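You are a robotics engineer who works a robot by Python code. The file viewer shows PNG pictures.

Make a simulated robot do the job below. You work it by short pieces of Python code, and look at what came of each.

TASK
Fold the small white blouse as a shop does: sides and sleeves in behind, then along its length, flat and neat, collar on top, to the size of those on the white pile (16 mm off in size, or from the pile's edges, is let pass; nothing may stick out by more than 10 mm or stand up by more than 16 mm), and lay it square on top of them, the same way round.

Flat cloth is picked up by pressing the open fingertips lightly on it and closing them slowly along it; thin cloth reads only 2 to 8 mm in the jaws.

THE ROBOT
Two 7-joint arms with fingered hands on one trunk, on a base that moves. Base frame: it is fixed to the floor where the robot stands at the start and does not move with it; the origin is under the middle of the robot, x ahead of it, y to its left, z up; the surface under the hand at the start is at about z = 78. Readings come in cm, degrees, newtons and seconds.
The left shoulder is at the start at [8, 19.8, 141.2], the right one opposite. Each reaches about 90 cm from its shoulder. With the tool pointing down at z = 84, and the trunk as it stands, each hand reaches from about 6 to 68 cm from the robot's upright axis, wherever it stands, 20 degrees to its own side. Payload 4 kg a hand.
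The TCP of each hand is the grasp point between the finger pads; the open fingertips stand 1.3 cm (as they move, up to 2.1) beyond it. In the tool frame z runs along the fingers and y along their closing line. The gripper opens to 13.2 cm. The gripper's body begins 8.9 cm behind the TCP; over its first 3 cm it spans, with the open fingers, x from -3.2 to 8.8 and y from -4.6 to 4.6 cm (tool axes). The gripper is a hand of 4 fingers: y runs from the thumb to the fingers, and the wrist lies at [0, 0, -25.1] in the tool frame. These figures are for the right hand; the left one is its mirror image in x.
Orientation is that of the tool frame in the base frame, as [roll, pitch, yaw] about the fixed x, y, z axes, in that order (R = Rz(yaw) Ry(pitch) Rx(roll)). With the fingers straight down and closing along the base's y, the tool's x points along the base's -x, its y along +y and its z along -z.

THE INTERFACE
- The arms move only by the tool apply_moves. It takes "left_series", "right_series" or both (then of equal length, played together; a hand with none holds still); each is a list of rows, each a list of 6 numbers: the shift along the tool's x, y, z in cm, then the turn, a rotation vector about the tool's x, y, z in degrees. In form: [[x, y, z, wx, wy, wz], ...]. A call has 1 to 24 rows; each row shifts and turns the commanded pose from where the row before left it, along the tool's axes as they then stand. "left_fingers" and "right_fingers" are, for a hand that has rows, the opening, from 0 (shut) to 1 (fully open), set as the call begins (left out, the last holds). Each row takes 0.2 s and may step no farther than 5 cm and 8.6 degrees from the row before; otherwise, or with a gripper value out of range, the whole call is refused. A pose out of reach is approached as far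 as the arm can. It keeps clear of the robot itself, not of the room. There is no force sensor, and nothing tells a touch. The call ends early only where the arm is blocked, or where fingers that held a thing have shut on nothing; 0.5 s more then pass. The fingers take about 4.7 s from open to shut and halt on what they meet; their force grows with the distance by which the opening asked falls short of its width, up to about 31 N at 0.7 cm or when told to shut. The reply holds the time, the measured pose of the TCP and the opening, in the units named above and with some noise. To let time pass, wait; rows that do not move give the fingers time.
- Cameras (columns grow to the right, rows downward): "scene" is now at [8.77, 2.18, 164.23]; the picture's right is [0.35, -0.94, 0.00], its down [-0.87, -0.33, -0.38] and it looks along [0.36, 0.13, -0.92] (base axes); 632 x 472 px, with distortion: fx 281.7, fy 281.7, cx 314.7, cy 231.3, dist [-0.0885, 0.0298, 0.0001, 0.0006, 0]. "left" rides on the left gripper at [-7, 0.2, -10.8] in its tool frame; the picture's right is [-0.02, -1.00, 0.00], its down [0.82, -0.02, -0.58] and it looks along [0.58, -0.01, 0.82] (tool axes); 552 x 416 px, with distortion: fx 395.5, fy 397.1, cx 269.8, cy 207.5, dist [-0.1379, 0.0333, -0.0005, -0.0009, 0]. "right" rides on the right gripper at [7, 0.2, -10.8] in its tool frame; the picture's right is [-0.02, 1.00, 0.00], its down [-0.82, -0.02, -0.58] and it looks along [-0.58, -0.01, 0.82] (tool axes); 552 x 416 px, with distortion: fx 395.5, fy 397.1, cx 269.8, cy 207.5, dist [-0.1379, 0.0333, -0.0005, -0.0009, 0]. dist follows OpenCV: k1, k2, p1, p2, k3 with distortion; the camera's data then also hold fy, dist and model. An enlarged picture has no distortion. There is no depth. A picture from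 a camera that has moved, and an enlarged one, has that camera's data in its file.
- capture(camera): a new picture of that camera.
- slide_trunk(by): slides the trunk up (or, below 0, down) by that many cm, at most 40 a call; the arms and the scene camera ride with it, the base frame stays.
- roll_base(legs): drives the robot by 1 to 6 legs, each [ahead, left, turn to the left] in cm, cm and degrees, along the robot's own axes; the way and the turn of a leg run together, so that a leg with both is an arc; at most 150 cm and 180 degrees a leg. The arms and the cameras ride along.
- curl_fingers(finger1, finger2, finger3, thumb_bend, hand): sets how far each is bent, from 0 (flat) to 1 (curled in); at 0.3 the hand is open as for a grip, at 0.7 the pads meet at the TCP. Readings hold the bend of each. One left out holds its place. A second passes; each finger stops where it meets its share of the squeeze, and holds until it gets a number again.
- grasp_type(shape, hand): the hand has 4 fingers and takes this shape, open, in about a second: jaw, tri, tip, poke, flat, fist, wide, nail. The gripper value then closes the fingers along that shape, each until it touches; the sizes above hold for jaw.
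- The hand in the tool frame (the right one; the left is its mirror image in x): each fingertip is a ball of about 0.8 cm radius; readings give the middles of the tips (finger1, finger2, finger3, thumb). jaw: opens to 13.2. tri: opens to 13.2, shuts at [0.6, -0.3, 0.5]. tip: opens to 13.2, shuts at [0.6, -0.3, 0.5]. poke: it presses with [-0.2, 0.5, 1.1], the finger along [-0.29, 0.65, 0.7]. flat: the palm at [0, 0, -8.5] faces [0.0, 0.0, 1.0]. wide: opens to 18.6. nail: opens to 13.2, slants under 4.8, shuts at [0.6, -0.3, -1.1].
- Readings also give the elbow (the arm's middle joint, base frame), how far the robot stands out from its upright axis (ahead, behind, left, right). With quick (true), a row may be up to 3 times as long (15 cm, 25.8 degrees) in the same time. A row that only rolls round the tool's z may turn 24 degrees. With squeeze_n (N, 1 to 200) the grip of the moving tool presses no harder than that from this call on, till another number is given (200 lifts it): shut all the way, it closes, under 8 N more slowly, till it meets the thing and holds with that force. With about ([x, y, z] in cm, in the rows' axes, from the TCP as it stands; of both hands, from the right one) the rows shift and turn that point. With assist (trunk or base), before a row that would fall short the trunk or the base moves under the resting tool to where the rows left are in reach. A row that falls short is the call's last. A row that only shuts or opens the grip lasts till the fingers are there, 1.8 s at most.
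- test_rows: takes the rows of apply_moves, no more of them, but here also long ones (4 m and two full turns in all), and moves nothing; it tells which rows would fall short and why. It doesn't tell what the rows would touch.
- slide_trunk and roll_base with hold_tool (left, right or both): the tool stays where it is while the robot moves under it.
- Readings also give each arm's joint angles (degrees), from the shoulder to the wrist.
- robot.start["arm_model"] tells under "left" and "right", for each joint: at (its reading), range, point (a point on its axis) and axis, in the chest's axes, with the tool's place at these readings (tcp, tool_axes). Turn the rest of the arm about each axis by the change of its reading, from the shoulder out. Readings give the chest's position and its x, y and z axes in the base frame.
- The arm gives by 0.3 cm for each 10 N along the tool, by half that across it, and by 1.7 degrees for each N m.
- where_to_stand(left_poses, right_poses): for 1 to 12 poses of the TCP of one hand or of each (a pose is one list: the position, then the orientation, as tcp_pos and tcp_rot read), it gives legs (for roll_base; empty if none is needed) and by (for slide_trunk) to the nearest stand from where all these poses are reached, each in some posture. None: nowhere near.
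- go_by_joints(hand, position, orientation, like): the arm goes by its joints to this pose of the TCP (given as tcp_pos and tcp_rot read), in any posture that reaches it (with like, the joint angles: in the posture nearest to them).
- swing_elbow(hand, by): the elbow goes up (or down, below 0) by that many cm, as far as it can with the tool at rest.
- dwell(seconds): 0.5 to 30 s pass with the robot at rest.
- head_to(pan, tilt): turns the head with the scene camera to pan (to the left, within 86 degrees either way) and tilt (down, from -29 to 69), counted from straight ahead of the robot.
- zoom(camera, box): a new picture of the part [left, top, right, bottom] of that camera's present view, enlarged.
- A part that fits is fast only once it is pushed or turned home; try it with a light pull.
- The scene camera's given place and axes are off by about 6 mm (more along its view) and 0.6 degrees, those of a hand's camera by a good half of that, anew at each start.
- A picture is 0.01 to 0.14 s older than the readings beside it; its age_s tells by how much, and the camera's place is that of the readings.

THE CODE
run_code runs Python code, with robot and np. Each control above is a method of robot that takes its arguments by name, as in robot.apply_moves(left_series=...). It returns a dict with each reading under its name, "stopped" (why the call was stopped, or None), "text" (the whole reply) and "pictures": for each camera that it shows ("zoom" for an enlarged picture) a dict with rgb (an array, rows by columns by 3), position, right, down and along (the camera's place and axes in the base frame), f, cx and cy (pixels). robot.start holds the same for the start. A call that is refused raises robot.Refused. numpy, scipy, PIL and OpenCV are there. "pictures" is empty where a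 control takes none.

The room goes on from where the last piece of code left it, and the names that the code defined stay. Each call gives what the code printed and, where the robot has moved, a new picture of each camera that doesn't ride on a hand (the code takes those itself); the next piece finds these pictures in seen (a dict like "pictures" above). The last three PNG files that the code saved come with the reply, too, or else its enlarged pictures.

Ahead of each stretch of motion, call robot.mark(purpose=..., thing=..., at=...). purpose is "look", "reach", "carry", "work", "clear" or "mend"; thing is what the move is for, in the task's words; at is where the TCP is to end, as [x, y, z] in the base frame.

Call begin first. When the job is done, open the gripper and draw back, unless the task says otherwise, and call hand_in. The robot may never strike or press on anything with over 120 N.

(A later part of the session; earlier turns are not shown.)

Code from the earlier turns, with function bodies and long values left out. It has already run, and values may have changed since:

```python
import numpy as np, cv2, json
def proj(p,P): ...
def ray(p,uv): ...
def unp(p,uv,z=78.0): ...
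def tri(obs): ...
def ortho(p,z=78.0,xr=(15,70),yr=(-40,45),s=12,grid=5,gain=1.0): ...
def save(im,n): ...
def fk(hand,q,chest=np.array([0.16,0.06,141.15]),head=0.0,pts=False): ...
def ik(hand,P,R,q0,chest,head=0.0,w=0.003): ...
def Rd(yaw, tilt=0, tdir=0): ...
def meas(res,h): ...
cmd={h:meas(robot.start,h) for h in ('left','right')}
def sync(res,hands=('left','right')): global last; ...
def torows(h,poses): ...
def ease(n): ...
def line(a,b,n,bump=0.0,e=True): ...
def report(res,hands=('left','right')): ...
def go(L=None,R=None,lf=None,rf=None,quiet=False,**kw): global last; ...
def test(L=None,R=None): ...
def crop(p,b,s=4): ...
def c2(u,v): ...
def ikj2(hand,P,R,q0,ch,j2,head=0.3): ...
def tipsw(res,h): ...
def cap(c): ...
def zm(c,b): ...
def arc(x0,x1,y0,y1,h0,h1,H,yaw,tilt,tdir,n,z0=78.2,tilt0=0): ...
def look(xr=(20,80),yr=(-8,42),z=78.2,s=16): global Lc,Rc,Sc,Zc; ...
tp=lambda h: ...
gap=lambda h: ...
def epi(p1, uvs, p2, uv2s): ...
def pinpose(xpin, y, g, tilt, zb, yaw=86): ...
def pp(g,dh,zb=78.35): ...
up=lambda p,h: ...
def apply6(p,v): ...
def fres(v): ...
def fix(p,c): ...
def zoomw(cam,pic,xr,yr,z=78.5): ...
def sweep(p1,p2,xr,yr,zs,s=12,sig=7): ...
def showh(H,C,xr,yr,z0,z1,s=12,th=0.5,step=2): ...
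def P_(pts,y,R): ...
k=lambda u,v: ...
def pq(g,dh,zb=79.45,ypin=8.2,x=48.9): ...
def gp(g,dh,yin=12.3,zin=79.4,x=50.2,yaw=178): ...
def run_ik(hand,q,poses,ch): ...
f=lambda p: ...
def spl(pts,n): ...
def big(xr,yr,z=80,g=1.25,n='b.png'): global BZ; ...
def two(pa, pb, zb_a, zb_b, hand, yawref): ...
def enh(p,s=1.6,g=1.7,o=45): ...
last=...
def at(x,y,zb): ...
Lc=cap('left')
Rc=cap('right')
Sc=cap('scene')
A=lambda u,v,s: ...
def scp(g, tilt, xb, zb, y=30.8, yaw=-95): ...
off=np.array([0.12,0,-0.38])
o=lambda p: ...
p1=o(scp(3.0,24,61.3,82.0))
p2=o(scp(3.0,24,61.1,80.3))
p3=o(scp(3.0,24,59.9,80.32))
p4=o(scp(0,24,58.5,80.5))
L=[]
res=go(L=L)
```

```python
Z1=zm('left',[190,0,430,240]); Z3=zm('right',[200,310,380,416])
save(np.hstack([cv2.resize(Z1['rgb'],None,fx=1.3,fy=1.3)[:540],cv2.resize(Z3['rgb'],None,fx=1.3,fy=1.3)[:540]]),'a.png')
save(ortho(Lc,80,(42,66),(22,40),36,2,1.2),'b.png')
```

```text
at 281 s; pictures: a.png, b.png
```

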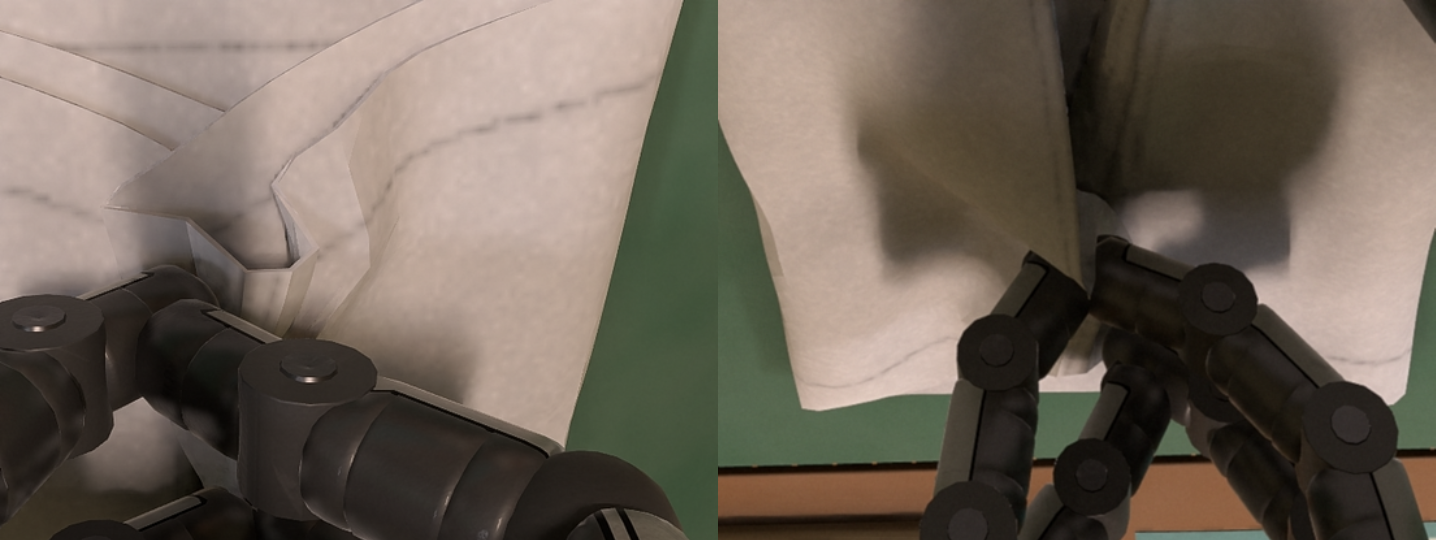

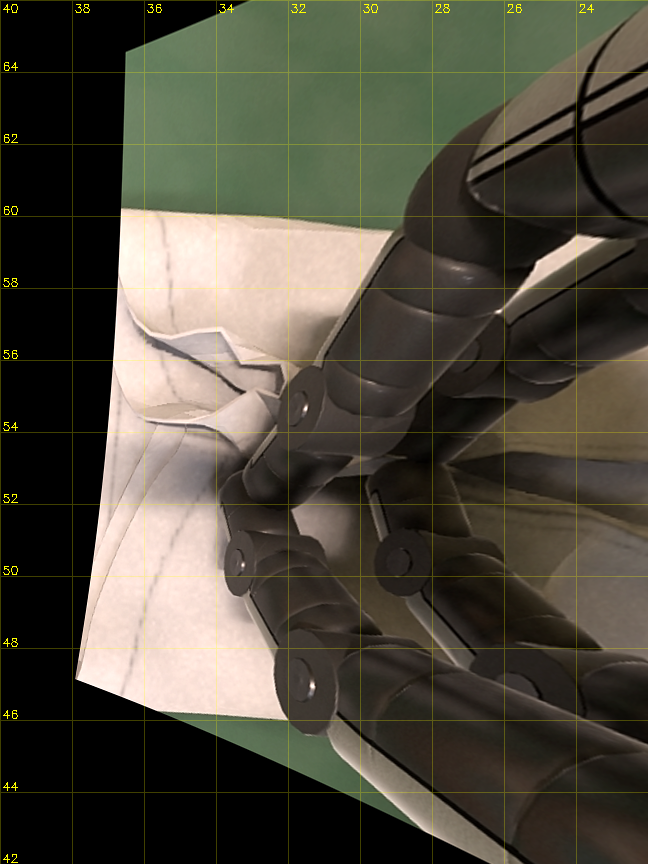

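```python
robot.mark(purpose="clear",thing="far side of the white blouse",at=[51.5,31.3,85.0])
a=cmd['left']
b=(a[0]+np.array([-1.5,0.1,0.3]),a[1]); c=(np.array([51.5,31.3,85.5]),Rd(-94))
L=[a]+line(a,b,3,e=False)+line(b,c,4)
res=go(L=L,lf=2.0/13.2)
look((35,82),(-10,45),78.6,14)
big((44,66),(14,38),z=80)
```

```text
left pos [51.36 31.46 85.84] d [-0.14  0.16  0.34] drot [ 0.8 -0.3  0.1] w 2.05 tips [ 1.79  0.58  1.78  0.55 -1.73  0.46 -1.86  0.5 ] q [  -1.  -24.   52.   82.   55. -142. -128.]
t 283.7 stopped None chest [9.23, 11.79, 132.25]
at 284 s; pictures: scene, a.png, c.png, b.png
```

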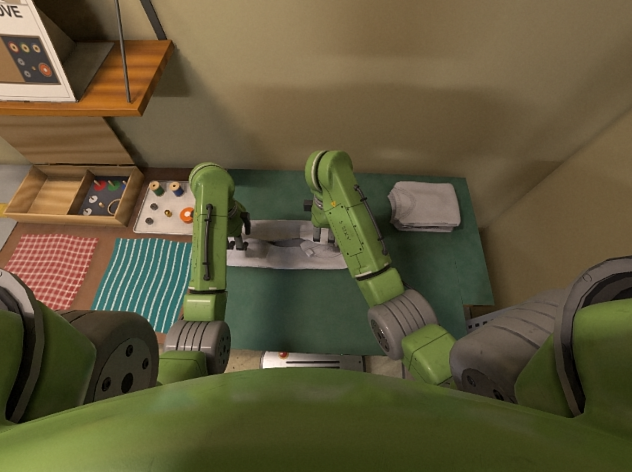

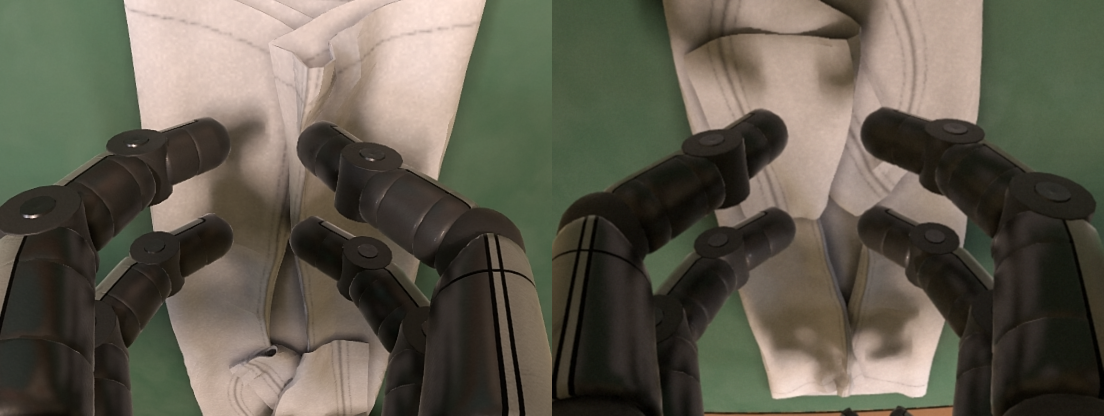

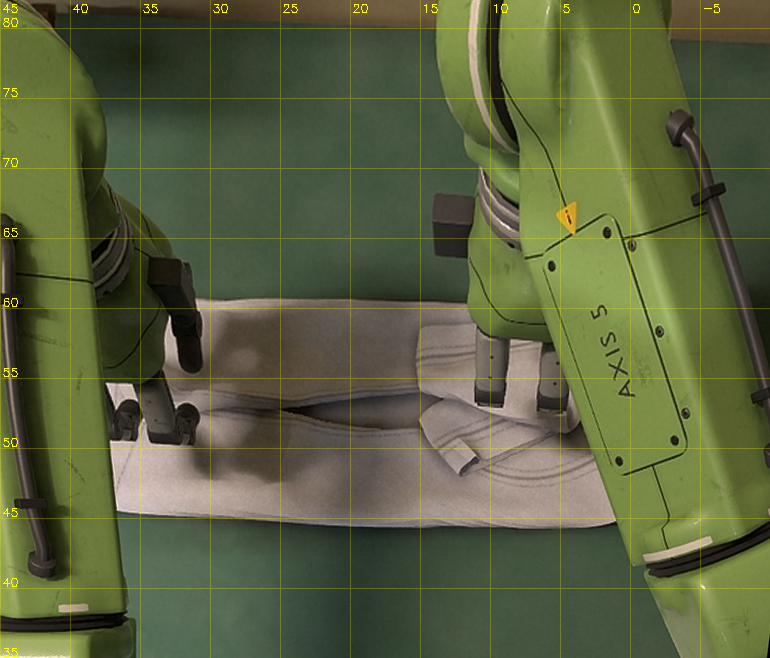

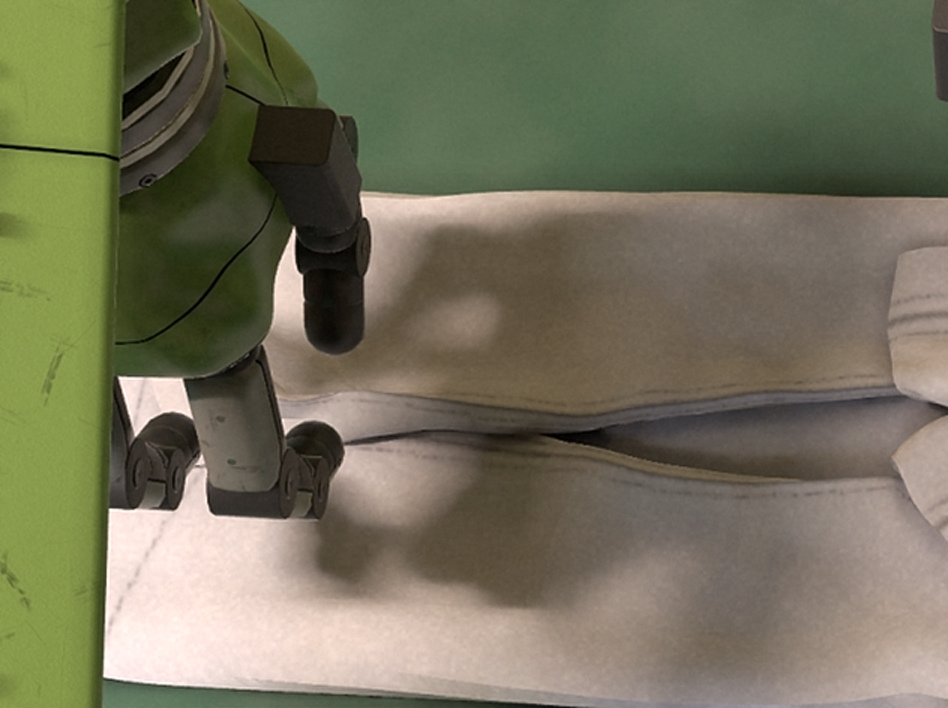

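```python
Z1=zm('left',[200,0,420,200]); Z3=zm('right',[220,320,370,416]); Z4=zm('right',[100,0,450,260])
save(np.hstack([cv2.resize(Z1['rgb'],None,fx=1.3,fy=1.3)[:540],cv2.resize(Z3['rgb'],None,fx=1.3,fy=1.3)[:540]]),'a.png')
save(np.hstack([ortho(Lc,79.3,(42,66),(22,40),30,2,1.2),ortho(Rc,79.3,(42,66),(-4,20),30,2,1.2)]),'b.png')
```

```text
at 284 s; pictures: a.png, b.png
```

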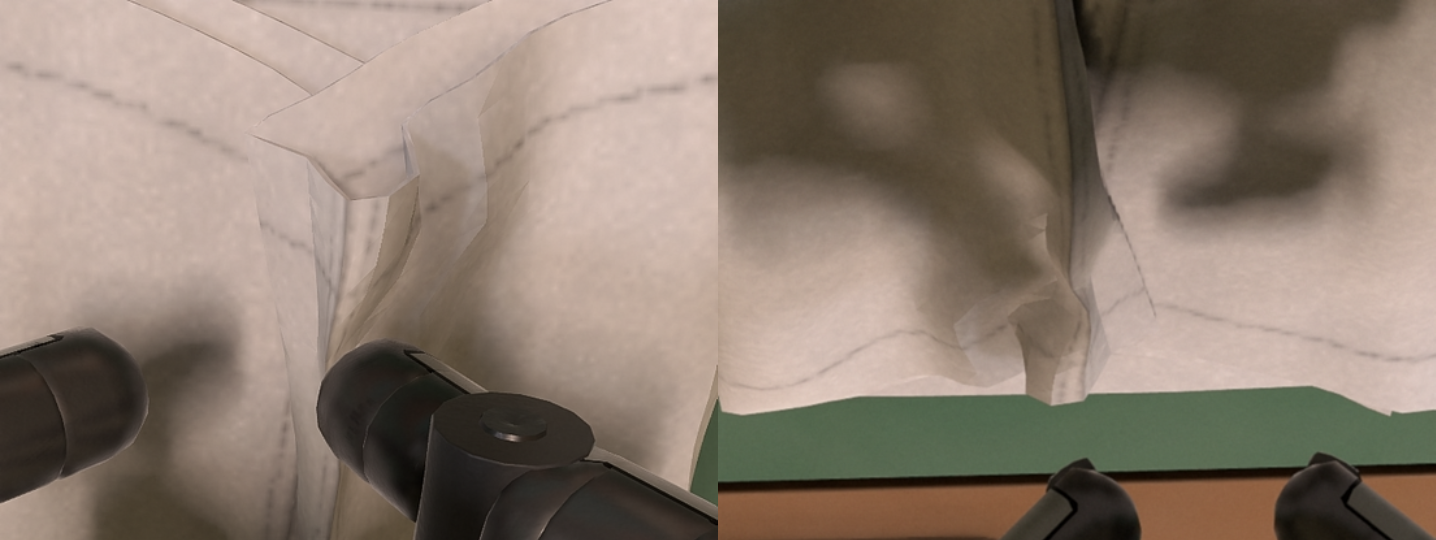

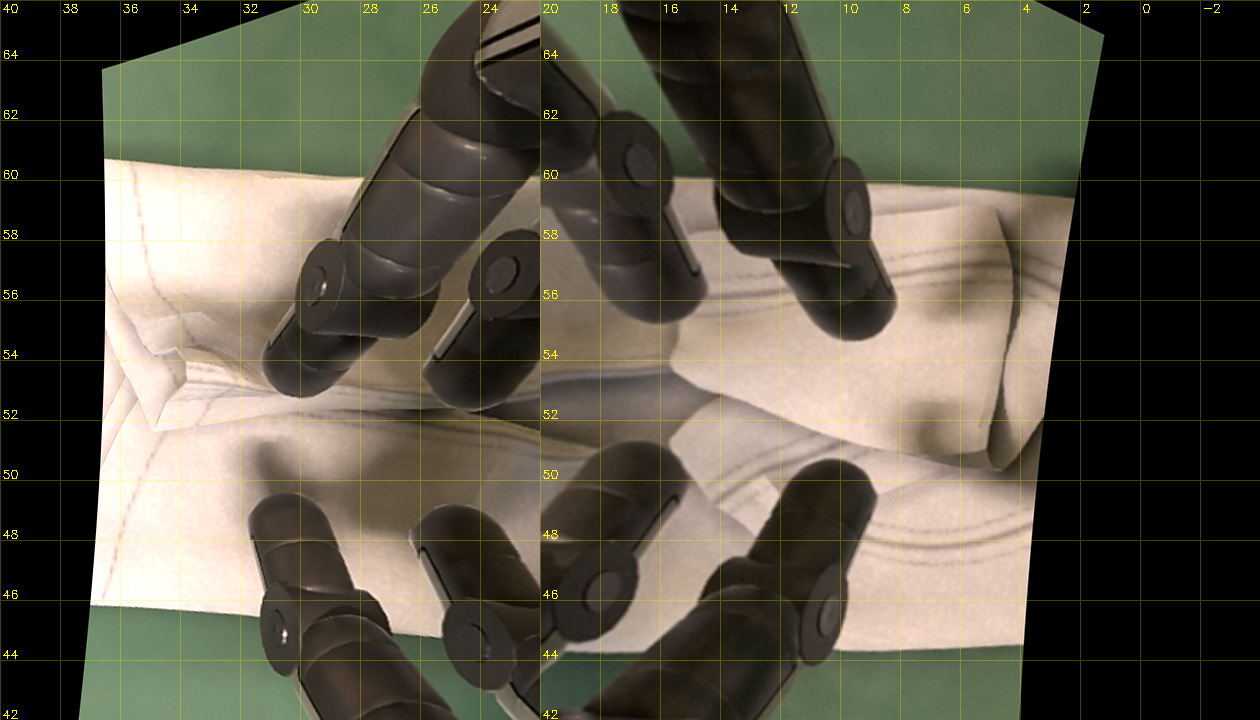

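```python
sync(last)
print(cmd['left'][0],cmd['right'][0])
robot.mark(purpose="work",thing="hem corner of the white blouse",at=[50.6,33.6,83.0])
a=cmd['left'];Rk=Rd(-94)
pts=spl([a[0],[55.5,32.7,84.6],[57.6,33.0,82.4],[57.2,33.1,80.9]],6)
L=[(p,Rk) for p in pts]+[(np.array([x,33.1+0.07*(57.2-x),z]),Rk) for x,z in [(56.3,80.8),(55.3,80.8),(54.3,80.8),(53.3,80.8),(52.4,80.8),(51.6,80.75),(51.0,80.7),(50.7,81.4),(50.8,83.0),(51.2,85.0)]]
bR=(np.array([55.0,-19.0,92.0]),Rd(-100))
R=line(cmd['right'],bR,len(L),bump=1.0)
test(L,R)
```

```text
[51.36 31.46 85.84] [52.36  7.91 88.14]
every row is in reach
left fingertips at the last pose, as now bent (base frame): [[49.6, 35.4, 84.5], [49.3, 31.8, 84.5], [52.9, 31.6, 84.5], [53.1, 35.2, 84.5]]
right fingertips at the last pose, as now bent (base frame): [[52.8, -20.5, 91.5], [53.5, -16.9, 91.5], [57.2, -17.6, 91.5], [56.6, -21.2, 91.5]]
at 284 s; pictures: scene
```

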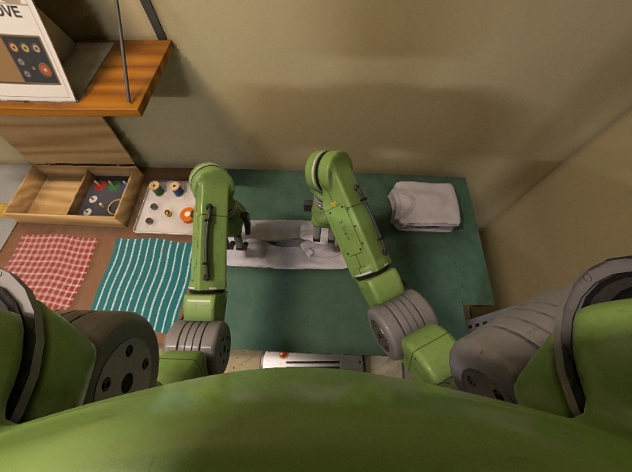

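```python
ch=np.array(last['chest position'])
bR=(np.array([55.0,-16.0,90.0]),Rd(-100))
R=line(cmd['right'],bR,len(L),bump=1.0)
q=np.array(last['right_joint angles'])
for p,r_ in R[3::4]:
    q,e=ik('right',p,r_,q,ch); print(p.round(1),q.round(),round(e,2),fk('right',q,ch,pts=True)[2][3].round(1))
```

```text
[52.9  3.2 89.1] [-17. -22.  64.  69. 123. 144. -34.] 0.0 [ 24.4  -5.7 106.6]
[53.7 -4.  90.1] [ -6. -25.  69.  68. 122. 145. -44.] 0.0 [ 24.1  -7.3 107.4]
[ 54.5 -11.3  90.2] [  5. -24.  70.  65. 123. 144. -53.] 0.0 [ 24.8  -8.7 107.8]
[ 55. -16.  90.] [ 12. -21.  69.  62. 124. 142. -57.] 0.0 [ 25.7  -9.8 108.1]
at 284 s; pictures: none, as the robot has not moved
```

```python
res=go(L=L,R=R,lf=0.0,rf=3.5/13.2)
print(res['right_elbow'])
look((35,82),(-10,45),78.8,14)
big((42,64),(-6,38),z=79.5)
```

```text
left pos [51.27 33.51 84.97] d [ 0.07 -0.01 -0.03] drot [-0.3 -0.2  0.1] w 0.28 tips [ 0.65  0.47  0.67  0.31 -0.71  0.42 -0.72  0.35] q [   4.  -24.   51.   82.   54. -140. -134.]
right pos [ 54.99 -16.07  89.99] d [-0.01 -0.07 -0.01] drot [ 0.2 -0.2  0.1] w 3.48 tips [ 2.5   0.49  2.53  0.45 -2.58  0.58 -2.59  0.52] q [ 12. -21.  69.  63. 124. 143. -58.]
t 288.1 stopped None chest [9.21, 11.73, 132.25]
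[25.5, -9.8, 107.9]
at 288 s; pictures: scene, a.png, c.png, b.png
```

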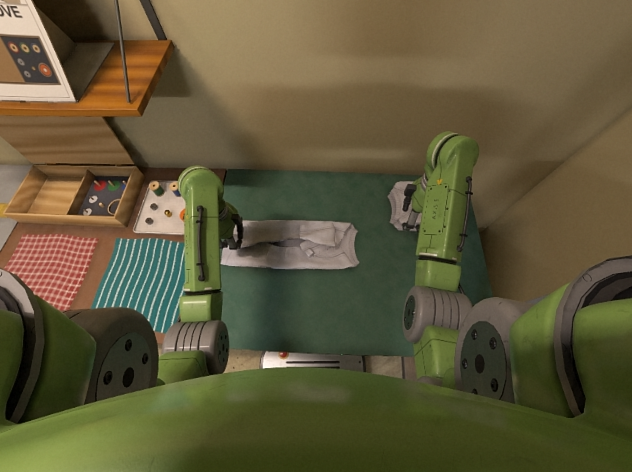

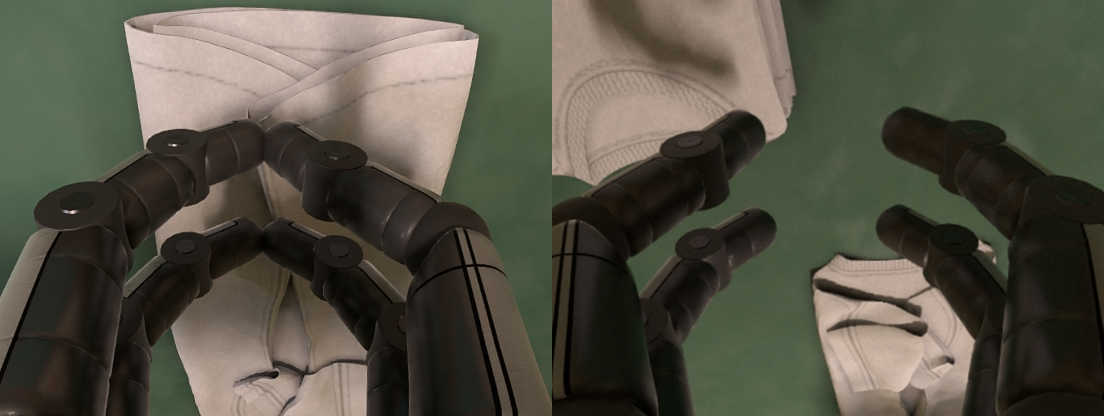

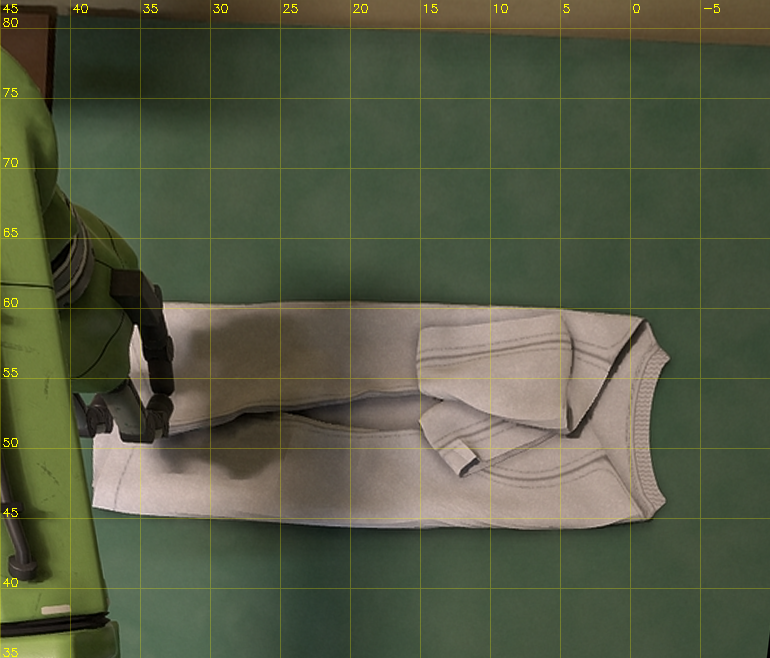

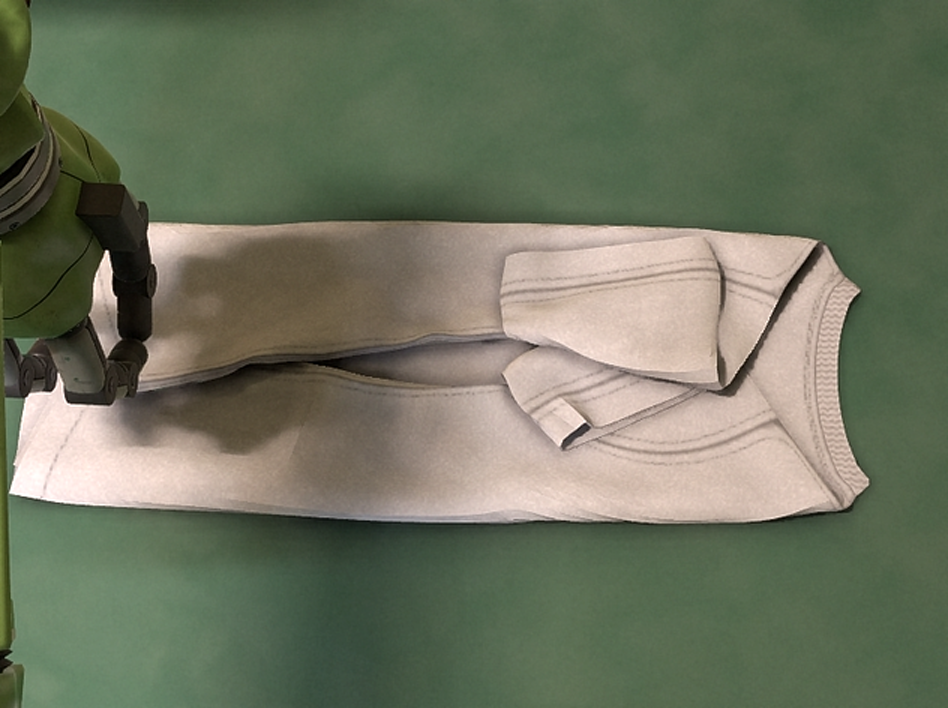

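```python
Z2=zoomw('scene',Sc,(43,62),(-4,18),z=79.5); Z3=zm('right',[250,230,450,400])
save(np.hstack([cv2.resize(Z2['rgb'],None,fx=1.3,fy=1.3)[:540],cv2.resize(np.clip(Z3['rgb']*1.3,0,255).astype('uint8'),None,fx=1.3,fy=1.3)[:540]]),'a.png')
save(ortho(Lc,78.8,(42,64),(28,42),36,2,1.1),'b.png')
```

```text
at 288 s; pictures: a.png, b.png
```

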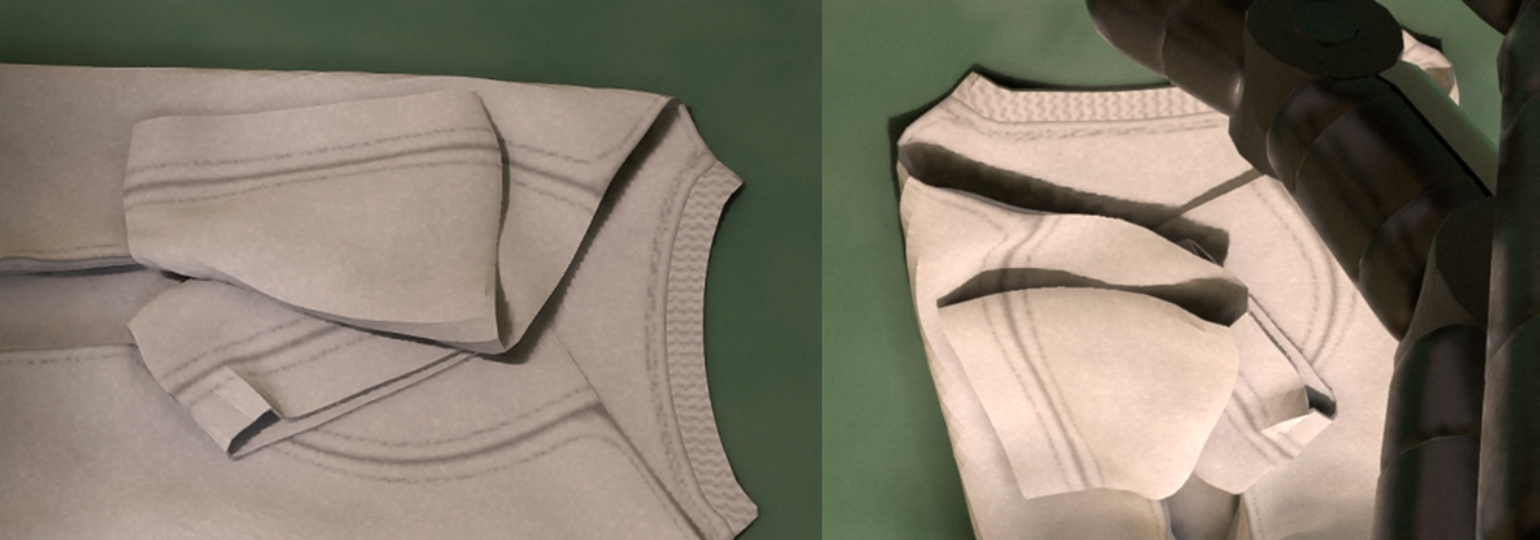

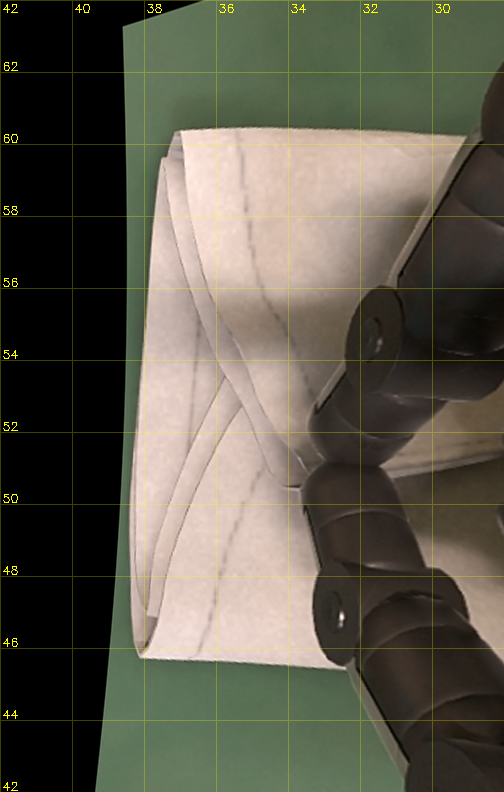

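```python
B=lambda u,v:np.array([u-822,v])/1.3
for nm,a_,b_ in [('far collar tip',(743,184),(976,72)),('far cuff sh. corner',(476,92),(939,308)),('far cuff arm corner',(134,123),(1025,498)),('crease top',(497,318),(1230,326)),('crease low',(505,352),(1247,290)),('dogear',(232,458),(1335,415)),('far fold end',(668,98),(907,178)),('far sh seam',(606,192),(1040,213))]:
    print(nm,tri([(Z2,A(*a_,1.3)),(Z3,B(*b_))]))
for u,v in [(706,330),(700,280),(710,400),(757,503),(743,184),(603,410),(552,330)]:
    print((u,v),unp(Z2,A(u,v,1.3),78.35).round(2))
```

```text
far collar tip (array([56.47, -2.93, 78.52]), [array([-0.2, -0.2]), array([ 0.2, -0.1])])
far cuff sh. corner (array([58.97,  4.9 , 79.57]), [array([0. , 0.6]), array([-0.4,  0.3])])
far cuff arm corner (array([57.93, 14.96, 79.81]), [array([-0.3, -1.3]), array([ 1. , -0.7])])
crease top (array([51.  ,  4.72, 81.38]), [array([-0.5, -1. ]), array([ 0.9, -0.7])])
crease low (array([50.35,  4.47, 80.5 ]), [array([-0.5, -1.1]), array([ 1. , -0.7])])
dogear (array([47.68, 12.14, 79.69]), [array([-1.8, -4.6]), array([ 3.5, -2.6])])
far fold end (array([58.71, -0.72, 79.71]), [array([-0.1, -0.2]), array([ 0.2, -0.1])])
far sh seam (array([55.56,  1.26, 79.76]), [array([0.3, 1.3]), array([-1.1,  0.9])])
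(706, 330) [51.87 -1.55 78.35]
(700, 280) [53.45 -1.49 78.35]
(710, 400) [49.71 -1.52 78.35]
(757, 503) [46.6  -2.62 78.35]
(743, 184) [56.55 -2.97 78.35]
(603, 410) [49.42  1.55 78.35]
(552, 330) [51.89  2.88 78.35]
at 288 s; pictures: none, as the robot has not moved
```

```python
def cp(g,dh=0.92,yin=5.3,zin=79.07,x=52.4,yaw=-1,tmax=17.5):
    # inner (+y) pair with ball bottoms at zin over yin; outer pair lower by dh
    t=min(tmax,np.degrees(np.arcsin(dh/(g+1.6)))); R=Rd(yaw,t,yaw+90); s_=np.sign(R[1,1])
    return (np.array([x,yin,zin+0.8])-R@np.array([0,s_*(g/2+0.8),0.5]),R)
g0=4.8
pre=up(cp(g0),4.0); print(cp(g0)[0])
n=16
L=line(cmd['left'],pre,n,bump=1.5)
bR=(np.array([55.0,-22.0,90.0]),Rd(-100))
R=line(cmd['right'],bR,8)+[bR]*8
test(L,R)
q=np.array(last['left_joint angles'])
for p,r_ in L[3::4]+[cp(0)]:
    q,e=ik('left',p,r_,q,ch); print(p.round(1),q.round(),round(e,2),fk('left',q,ch,pts=True)[2][[3,5]].round(1).tolist())
```

```text
[52.34  2.06 79.9 ]
every row is in reach
left fingertips at the last pose, as now bent (base frame): [[50.7, 1.5, 83.5], [54.3, 1.4, 83.7], [54.3, 2.8, 83.8], [50.7, 2.8, 83.8]]
right fingertips at the last pose, as now bent (base frame): [[52.2, -23.3, 89.5], [52.7, -19.8, 89.5], [57.9, -20.7, 89.5], [57.2, -24.3, 89.5]]
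[51.4 27.3 85.7] [  -8.  -26.   56.   79.   51. -138. -106.] 0.0 [[21.2, 30.9, 104.4], [50.9, 26.7, 110.8]]
[51.8 17.8 86. ] [ -25.  -22.   61.   68.   46. -135.  -64.] 0.0 [[23.4, 28.6, 105.9], [51.0, 16.0, 111.0]]
[52.1  8.3 85. ] [ -37.   -9.   59.   51.   42. -131.  -26.] 0.0 [[27.2, 23.8, 107.6], [51.6, 5.3, 110.0]]
[52.3  2.1 83.9] [ -43.    5.   52.   39.   38. -126.   -4.] 0.0 [[29.9, 19.5, 109.4], [52.3, -1.5, 108.8]]
[52.4  4.4 80.1] [ -45.   11.   43.   33.   31. -124.   -4.] 0.0 [[30.6, 18.1, 108.9], [52.3, -3.2, 104.1]]
at 288 s; pictures: scene
```

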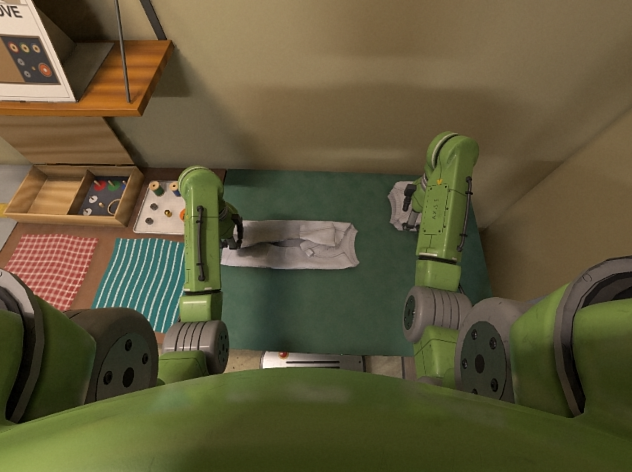

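```python
def lfold(p0,p1,t0,t1,H,n,yaw0=-1,yaw1=-2.5):
    out=[]
    for t in ease(n):
        p=np.array(p0)*(1-t)+np.array(p1)*t+np.array([0,0,H*np.sin(np.pi*t)**0.9 if t<1 else 0])
        yaw=yaw0+(yaw1-yaw0)*t; R=Rd(yaw,t0+(t1-t0)*t,yaw+90); out.append((p-0.5*R[:,2],R))
    return out
for p,r_ in lfold([52.4,4.5,79.7],[53.3,33.3,82.3],17.5,-30,7.4,20)[1::3]:
    q,e=ik('left',p,r_,q,ch); print(p.round(1),q.round(),round(e,2),fk('left',q,ch,pts=True)[2][[3,5]].round(1).tolist())
robot.mark(purpose="reach",thing="collar end of the white blouse",at=[52.3,2.1,79.9])
res=go(L=L,R=R,lf=g0/13.2)
look((35,82),(-10,45),78.8,14)
save(ortho(Lc,78.35,(44,62),(-6,12),40,1,1.1),'b.png')
```

```text
[52.5  6.2 82. ] [ -42.    3.   50.   39.   35. -128.   -5.] 0.0 [[29.5, 20.3, 108.5], [52.3, -0.1, 106.4]]
[52.6 10.1 85.3] [ -35.   -9.   61.   49.   42. -133.   -9.] 0.0 [[27.4, 24.2, 108.1], [52.5, 6.6, 110.2]]
[52.7 15.2 88. ] [ -24.  -21.   68.   59.   51. -136.  -16.] 0.0 [[25.2, 27.8, 107.9], [52.7, 15.3, 113.2]]
[52.9 20.8 88.9] [ -10.  -27.   70.   66.   61. -136.  -27.] 0.0 [[23.5, 30.3, 107.5], [53.0, 24.9, 113.7]]
[53.1 26.2 87.6] [   4.  -27.   67.   66.   70. -136.  -40.] 0.0 [[23.1, 31.9, 106.7], [53.4, 33.9, 111.5]]
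[53.2 30.6 85.1] [  15.  -22.   61.   61.   76. -136.  -51.] 0.0 [[24.0, 33.3, 106.0], [53.7, 41.2, 107.9]]
[53.3 33.5 82.7] [  22.  -16.   55.   56.   79. -135.  -59.] 0.0 [[25.3, 34.8, 105.4], [53.9, 46.1, 104.5]]
left pos [52.48  1.99 84.06] d [ 0.14 -0.07  0.16] drot [-0.2 -0.2 -0.1] w 4.96 tips [ 3.26  0.54  3.18  0.44 -3.22  0.56 -3.22  0.49] q [ -43.    4.   55.   36.   38. -125.   -5.]
right pos [ 54.96 -22.01  89.94] d [-0.04 -0.01 -0.06] drot [ 0.2 -0.2  0.1] w 3.48 tips [ 2.5   0.49  2.53  0.45 -2.64  0.6  -2.59  0.52] q [ 20. -18.  68.  59. 126. 141. -65.]
t 292.3 stopped None chest [9.25, 11.58, 132.15]
at 292 s; pictures: scene, a.png, c.png, b.png
```

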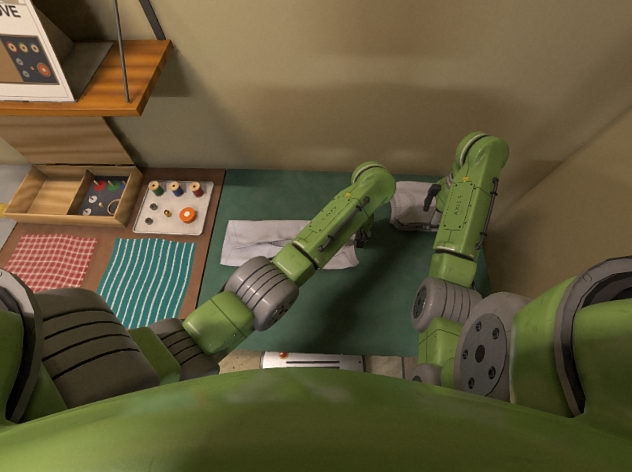

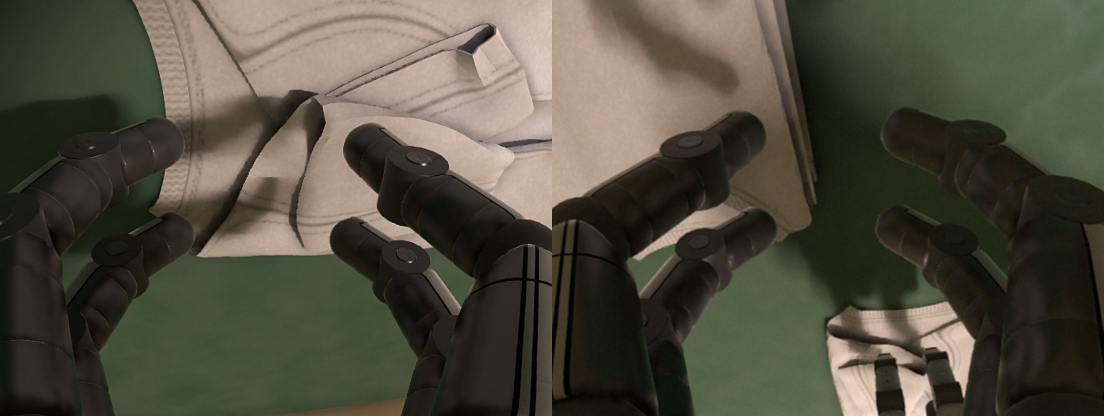

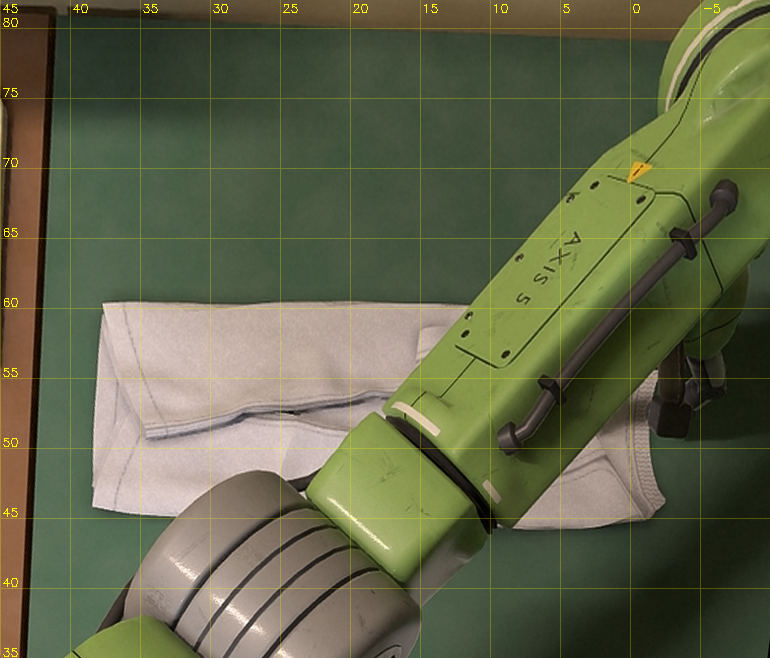

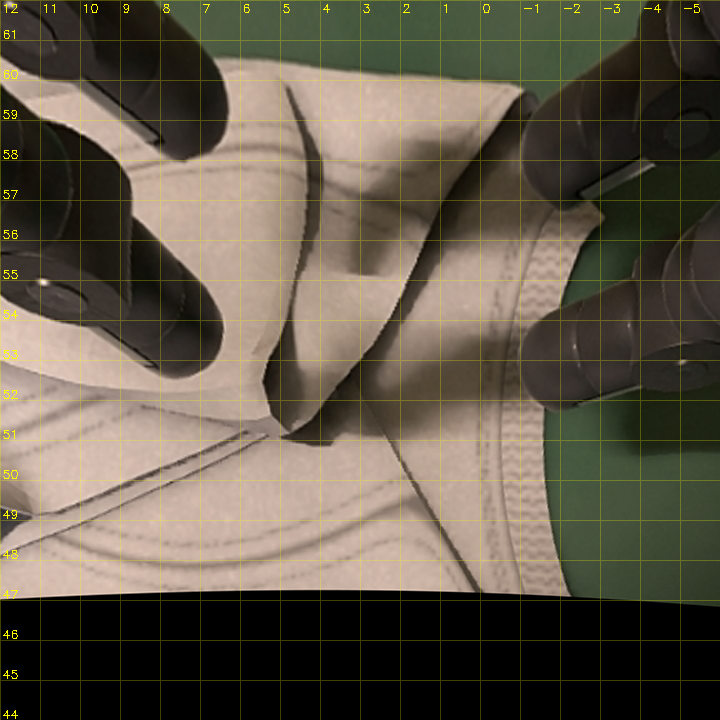

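```python
off=np.array([-0.1,0.05,-0.12])
g0=4.9
p=o(cp(g0,yin=5.4))
L=line(cmd['left'],up(p,0.7),4)+[up(p,0.25),p,p]
res=go(L=L)
print(tipsw(res,'left').round(2))
look((35,82),(-10,45),78.8,14)
save(zm('right',[270,290,450,416])['rgb'],'c.png')
```

```text
left pos [52.38  2.11 79.97] d [ 0.14 -0.05  0.19] drot [ 0.1 -0.2 -0.1] w 4.95 tips [ 3.24  0.5   3.18  0.44 -3.22  0.56 -3.22  0.49] q [ -43.    6.   48.   36.   33. -117.   -9.]
t 293.8 stopped None chest [9.24, 11.59, 132.15]
[[50.56 -0.99 79.01]
 [54.26 -1.01 79.09]
 [54.23  5.34 79.88]
 [50.68  5.4  79.94]]
at 294 s; pictures: scene, a.png, c.png
```

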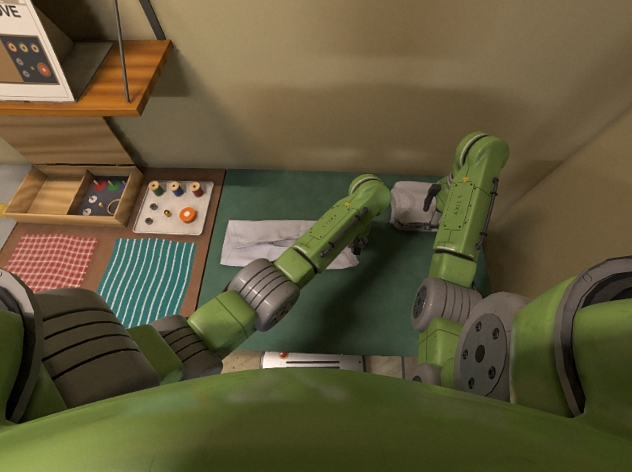

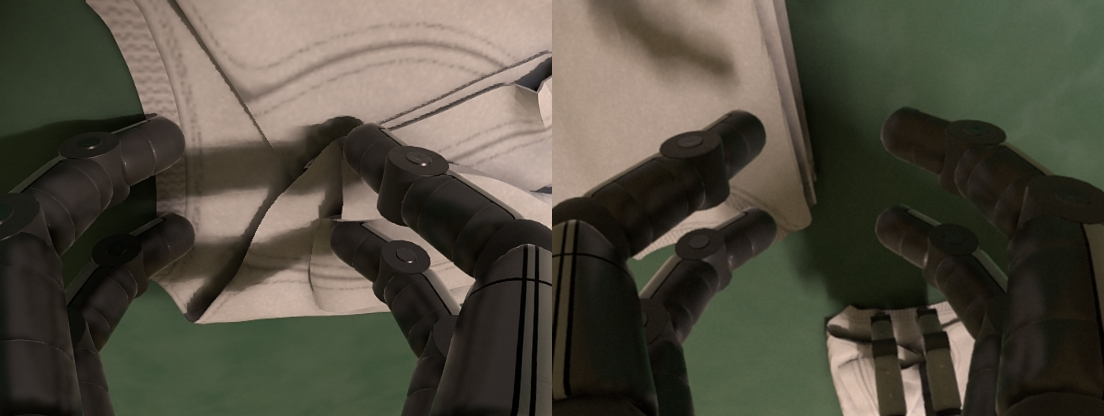

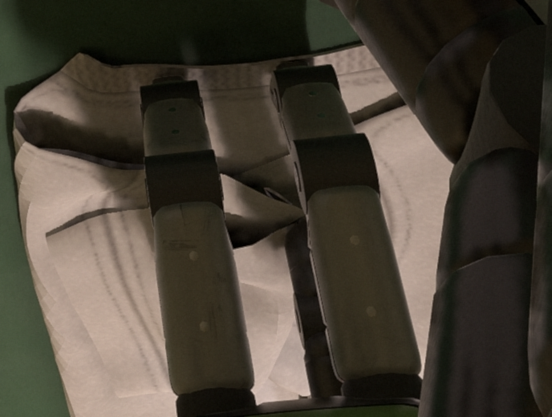

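```python
kw=dict(dh=1.1,yin=5.4,zin=79.03,tmax=20)
p=o(cp(g0,**kw))
res=go(L=[p,p]); print(tipsw(res,'left').round(2))
gs=[max(0.35,g0-0.56*(k+1.6)) for k in range(11)]
L=[o(cp(g,**kw)) for g in gs]
res=go(L=L,lf=0); print(tipsw(res,'left').round(2),gap('left'))
look((35,82),(-10,45),78.8,14)
save(zm('right',[270,290,450,416])['rgb'],'b.png')
```

```text
left pos [52.4   2.03 79.97] d [ 0.16 -0.13  0.32] drot [-0.4 -0.2  0.2] w 4.91 tips [ 3.24  0.5   3.13  0.5  -3.22  0.56 -3.22  0.49] q [ -44.    7.   47.   35.   32. -118.   -8.]
t 294.7 stopped None chest [9.2, 11.6, 132.15]
[[50.6  -1.06 78.95]
 [54.13 -1.   78.98]
 [54.24  5.27 79.94]
 [50.69  5.31 80.  ]]
left pos [52.44  4.3  80.09] d [ 0.16 -0.06  0.24] drot [-0.4  0.1  0.1] w 0.0 tips [ 0.94  0.72  0.77  0.71 -0.67  0.76 -0.59  0.65] q [ -45.   13.   45.   28.   29. -123.   -3.]
t 297.4 stopped None chest [9.23, 11.57, 132.15]
[[50.63  3.68 79.1 ]
 [54.19  3.79 79.16]
 [54.19  5.16 79.6 ]
 [50.65  5.1  79.68]] (np.float64(1.5299999999999998), np.float64(1.44))
at 300 s; pictures: scene, a.png, c.png, b.png
```

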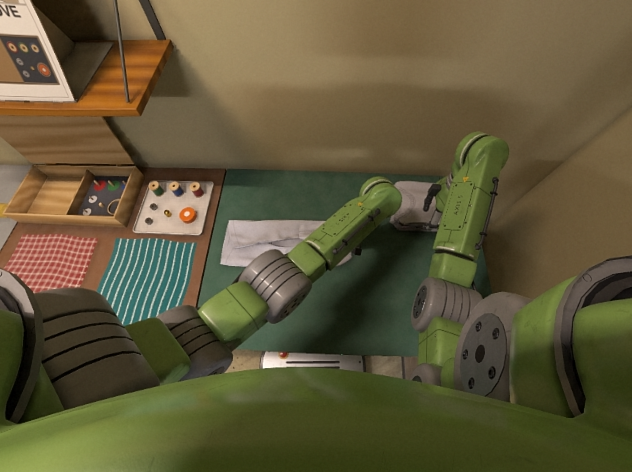

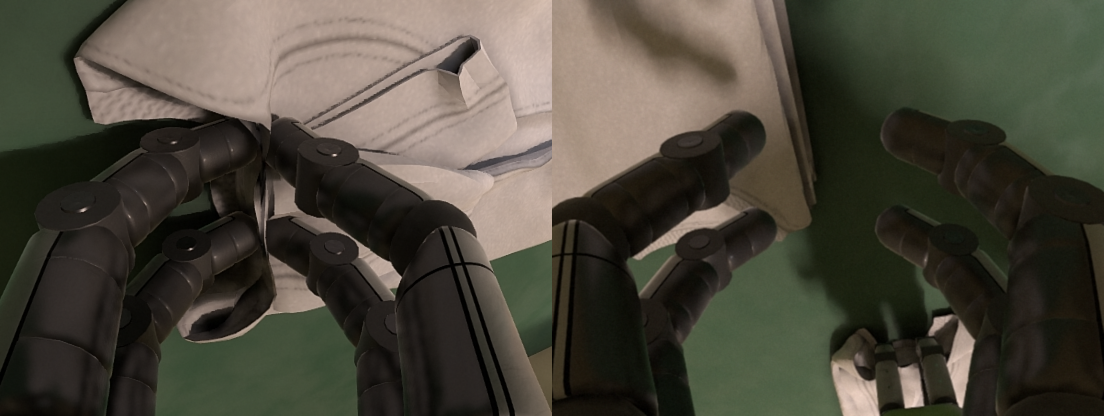

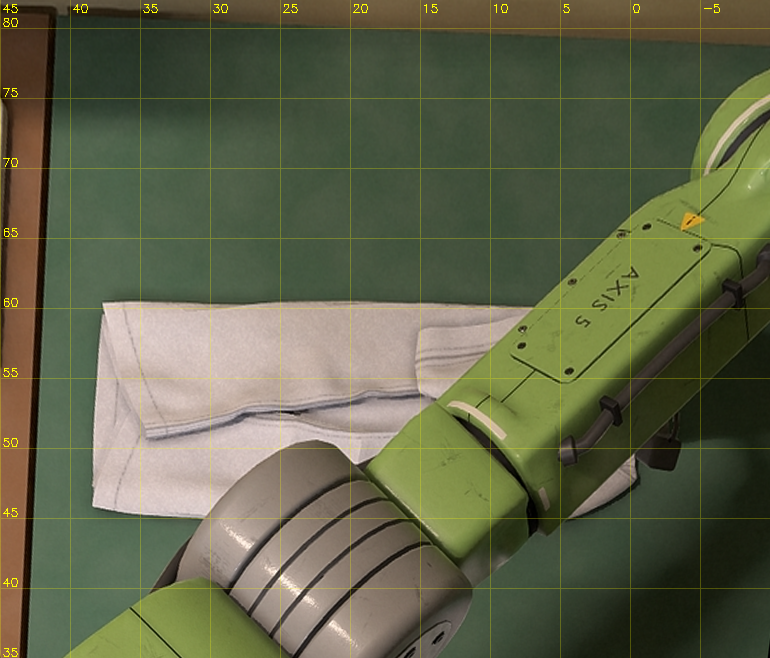

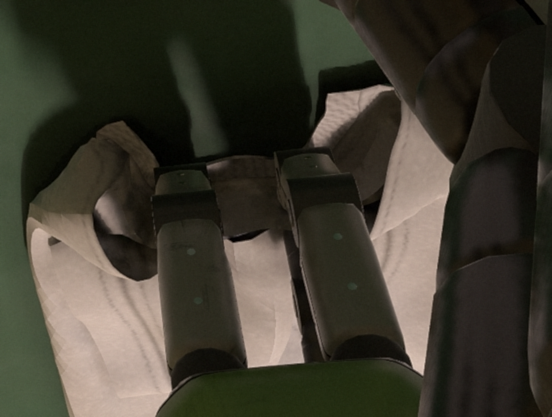

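```python
Z1=zm('left',[60,0,400,360]); save(cv2.resize(np.clip(Z1['rgb']*1.3,0,255).astype('uint8'),None,fx=1.5,fy=1.5),'b.png')
c0=cmd['left'][0]+0.5*cmd['left'][1][:,2]
L=lfold(c0,[53.15,31.6,83.6],20,-28,6.9,18)
for l in L: print(l[0].round(1),end=' ')
test(L)
```

```text
[52.3  5.2 80.8] [52.3  6.3 81.9] [52.4  7.6 83.1] [52.4  9.  84.3] [52.5 10.6 85.6] [52.5 12.4 86.7] [52.6 14.2 87.7] [52.7 16.1 88.4] [52.7 18.1 88.9] [52.8 20.1 89. ] [52.8 22.  88.9] [52.9 23.8 88.5] [53.  25.6 87.8] [53.  27.2 87.1] [53.1 28.6 86.3] [53.1 29.9 85.5] [53.1 31.  84.8] [53.2 31.8 84. ] every row is in reach
left fingertips at the last pose, as now bent (base frame): [[51.4, 30.8, 83.9], [55.0, 30.7, 83.8], [55.0, 32.0, 83.1], [51.4, 32.1, 83.2]]
at 303 s; pictures: scene, b.png
```

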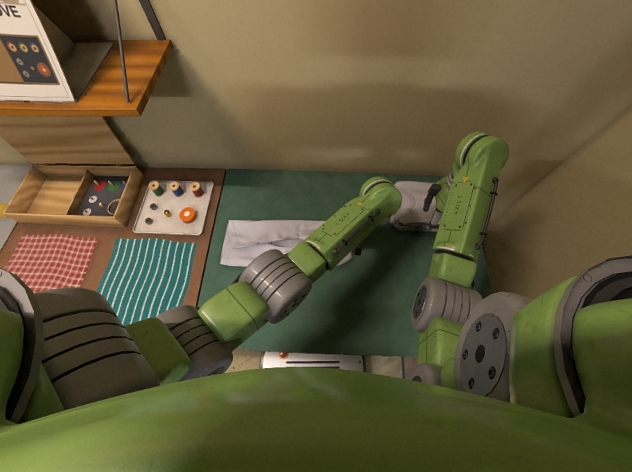

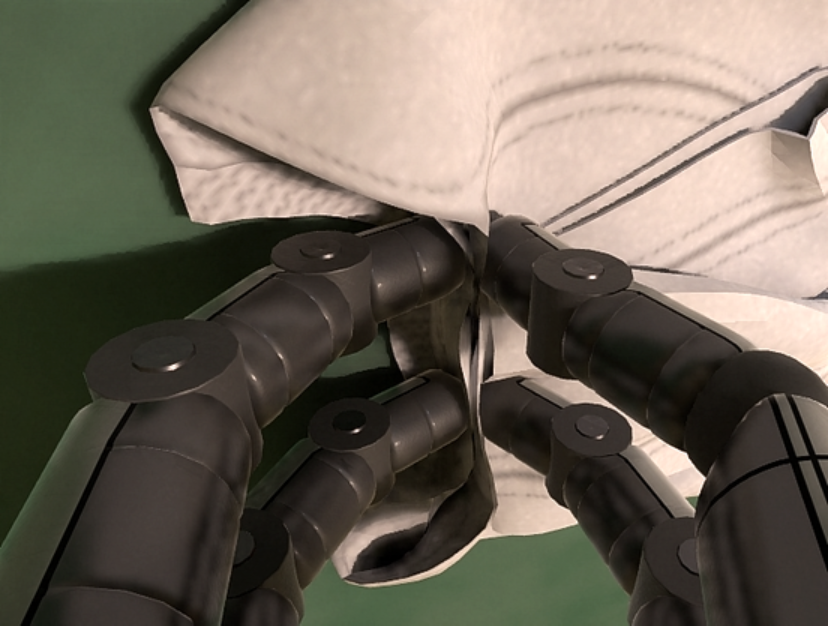

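```python
robot.mark(purpose="work",thing="white blouse, fold along its length",at=[53.2,31.8,84.0])
res=go(L=L); print(tipsw(res,'left').round(2),gap('left'))
look((35,70),(5,45),79.5,20)
big((42,64),(12,42),z=80)
```

```text
left pos [53.19 31.96 84.04] d [ 0.03  0.13 -0.  ] drot [-0.2  0.   0.4] w 0.0 tips [ 1.12  0.66  0.77  0.71 -0.64  0.61 -0.63  0.57] q [  19.  -22.   64.   54.   76. -133.  -57.]
t 307.2 stopped None chest [9.25, 11.76, 132.25]
[[51.33 30.73 83.99]
 [54.91 30.88 83.78]
 [54.95 32.17 83.2 ]
 [51.49 32.31 83.24]] (np.float64(1.75), np.float64(1.4100000000000001))
at 310 s; pictures: scene, a.png, c.png, b.png
```

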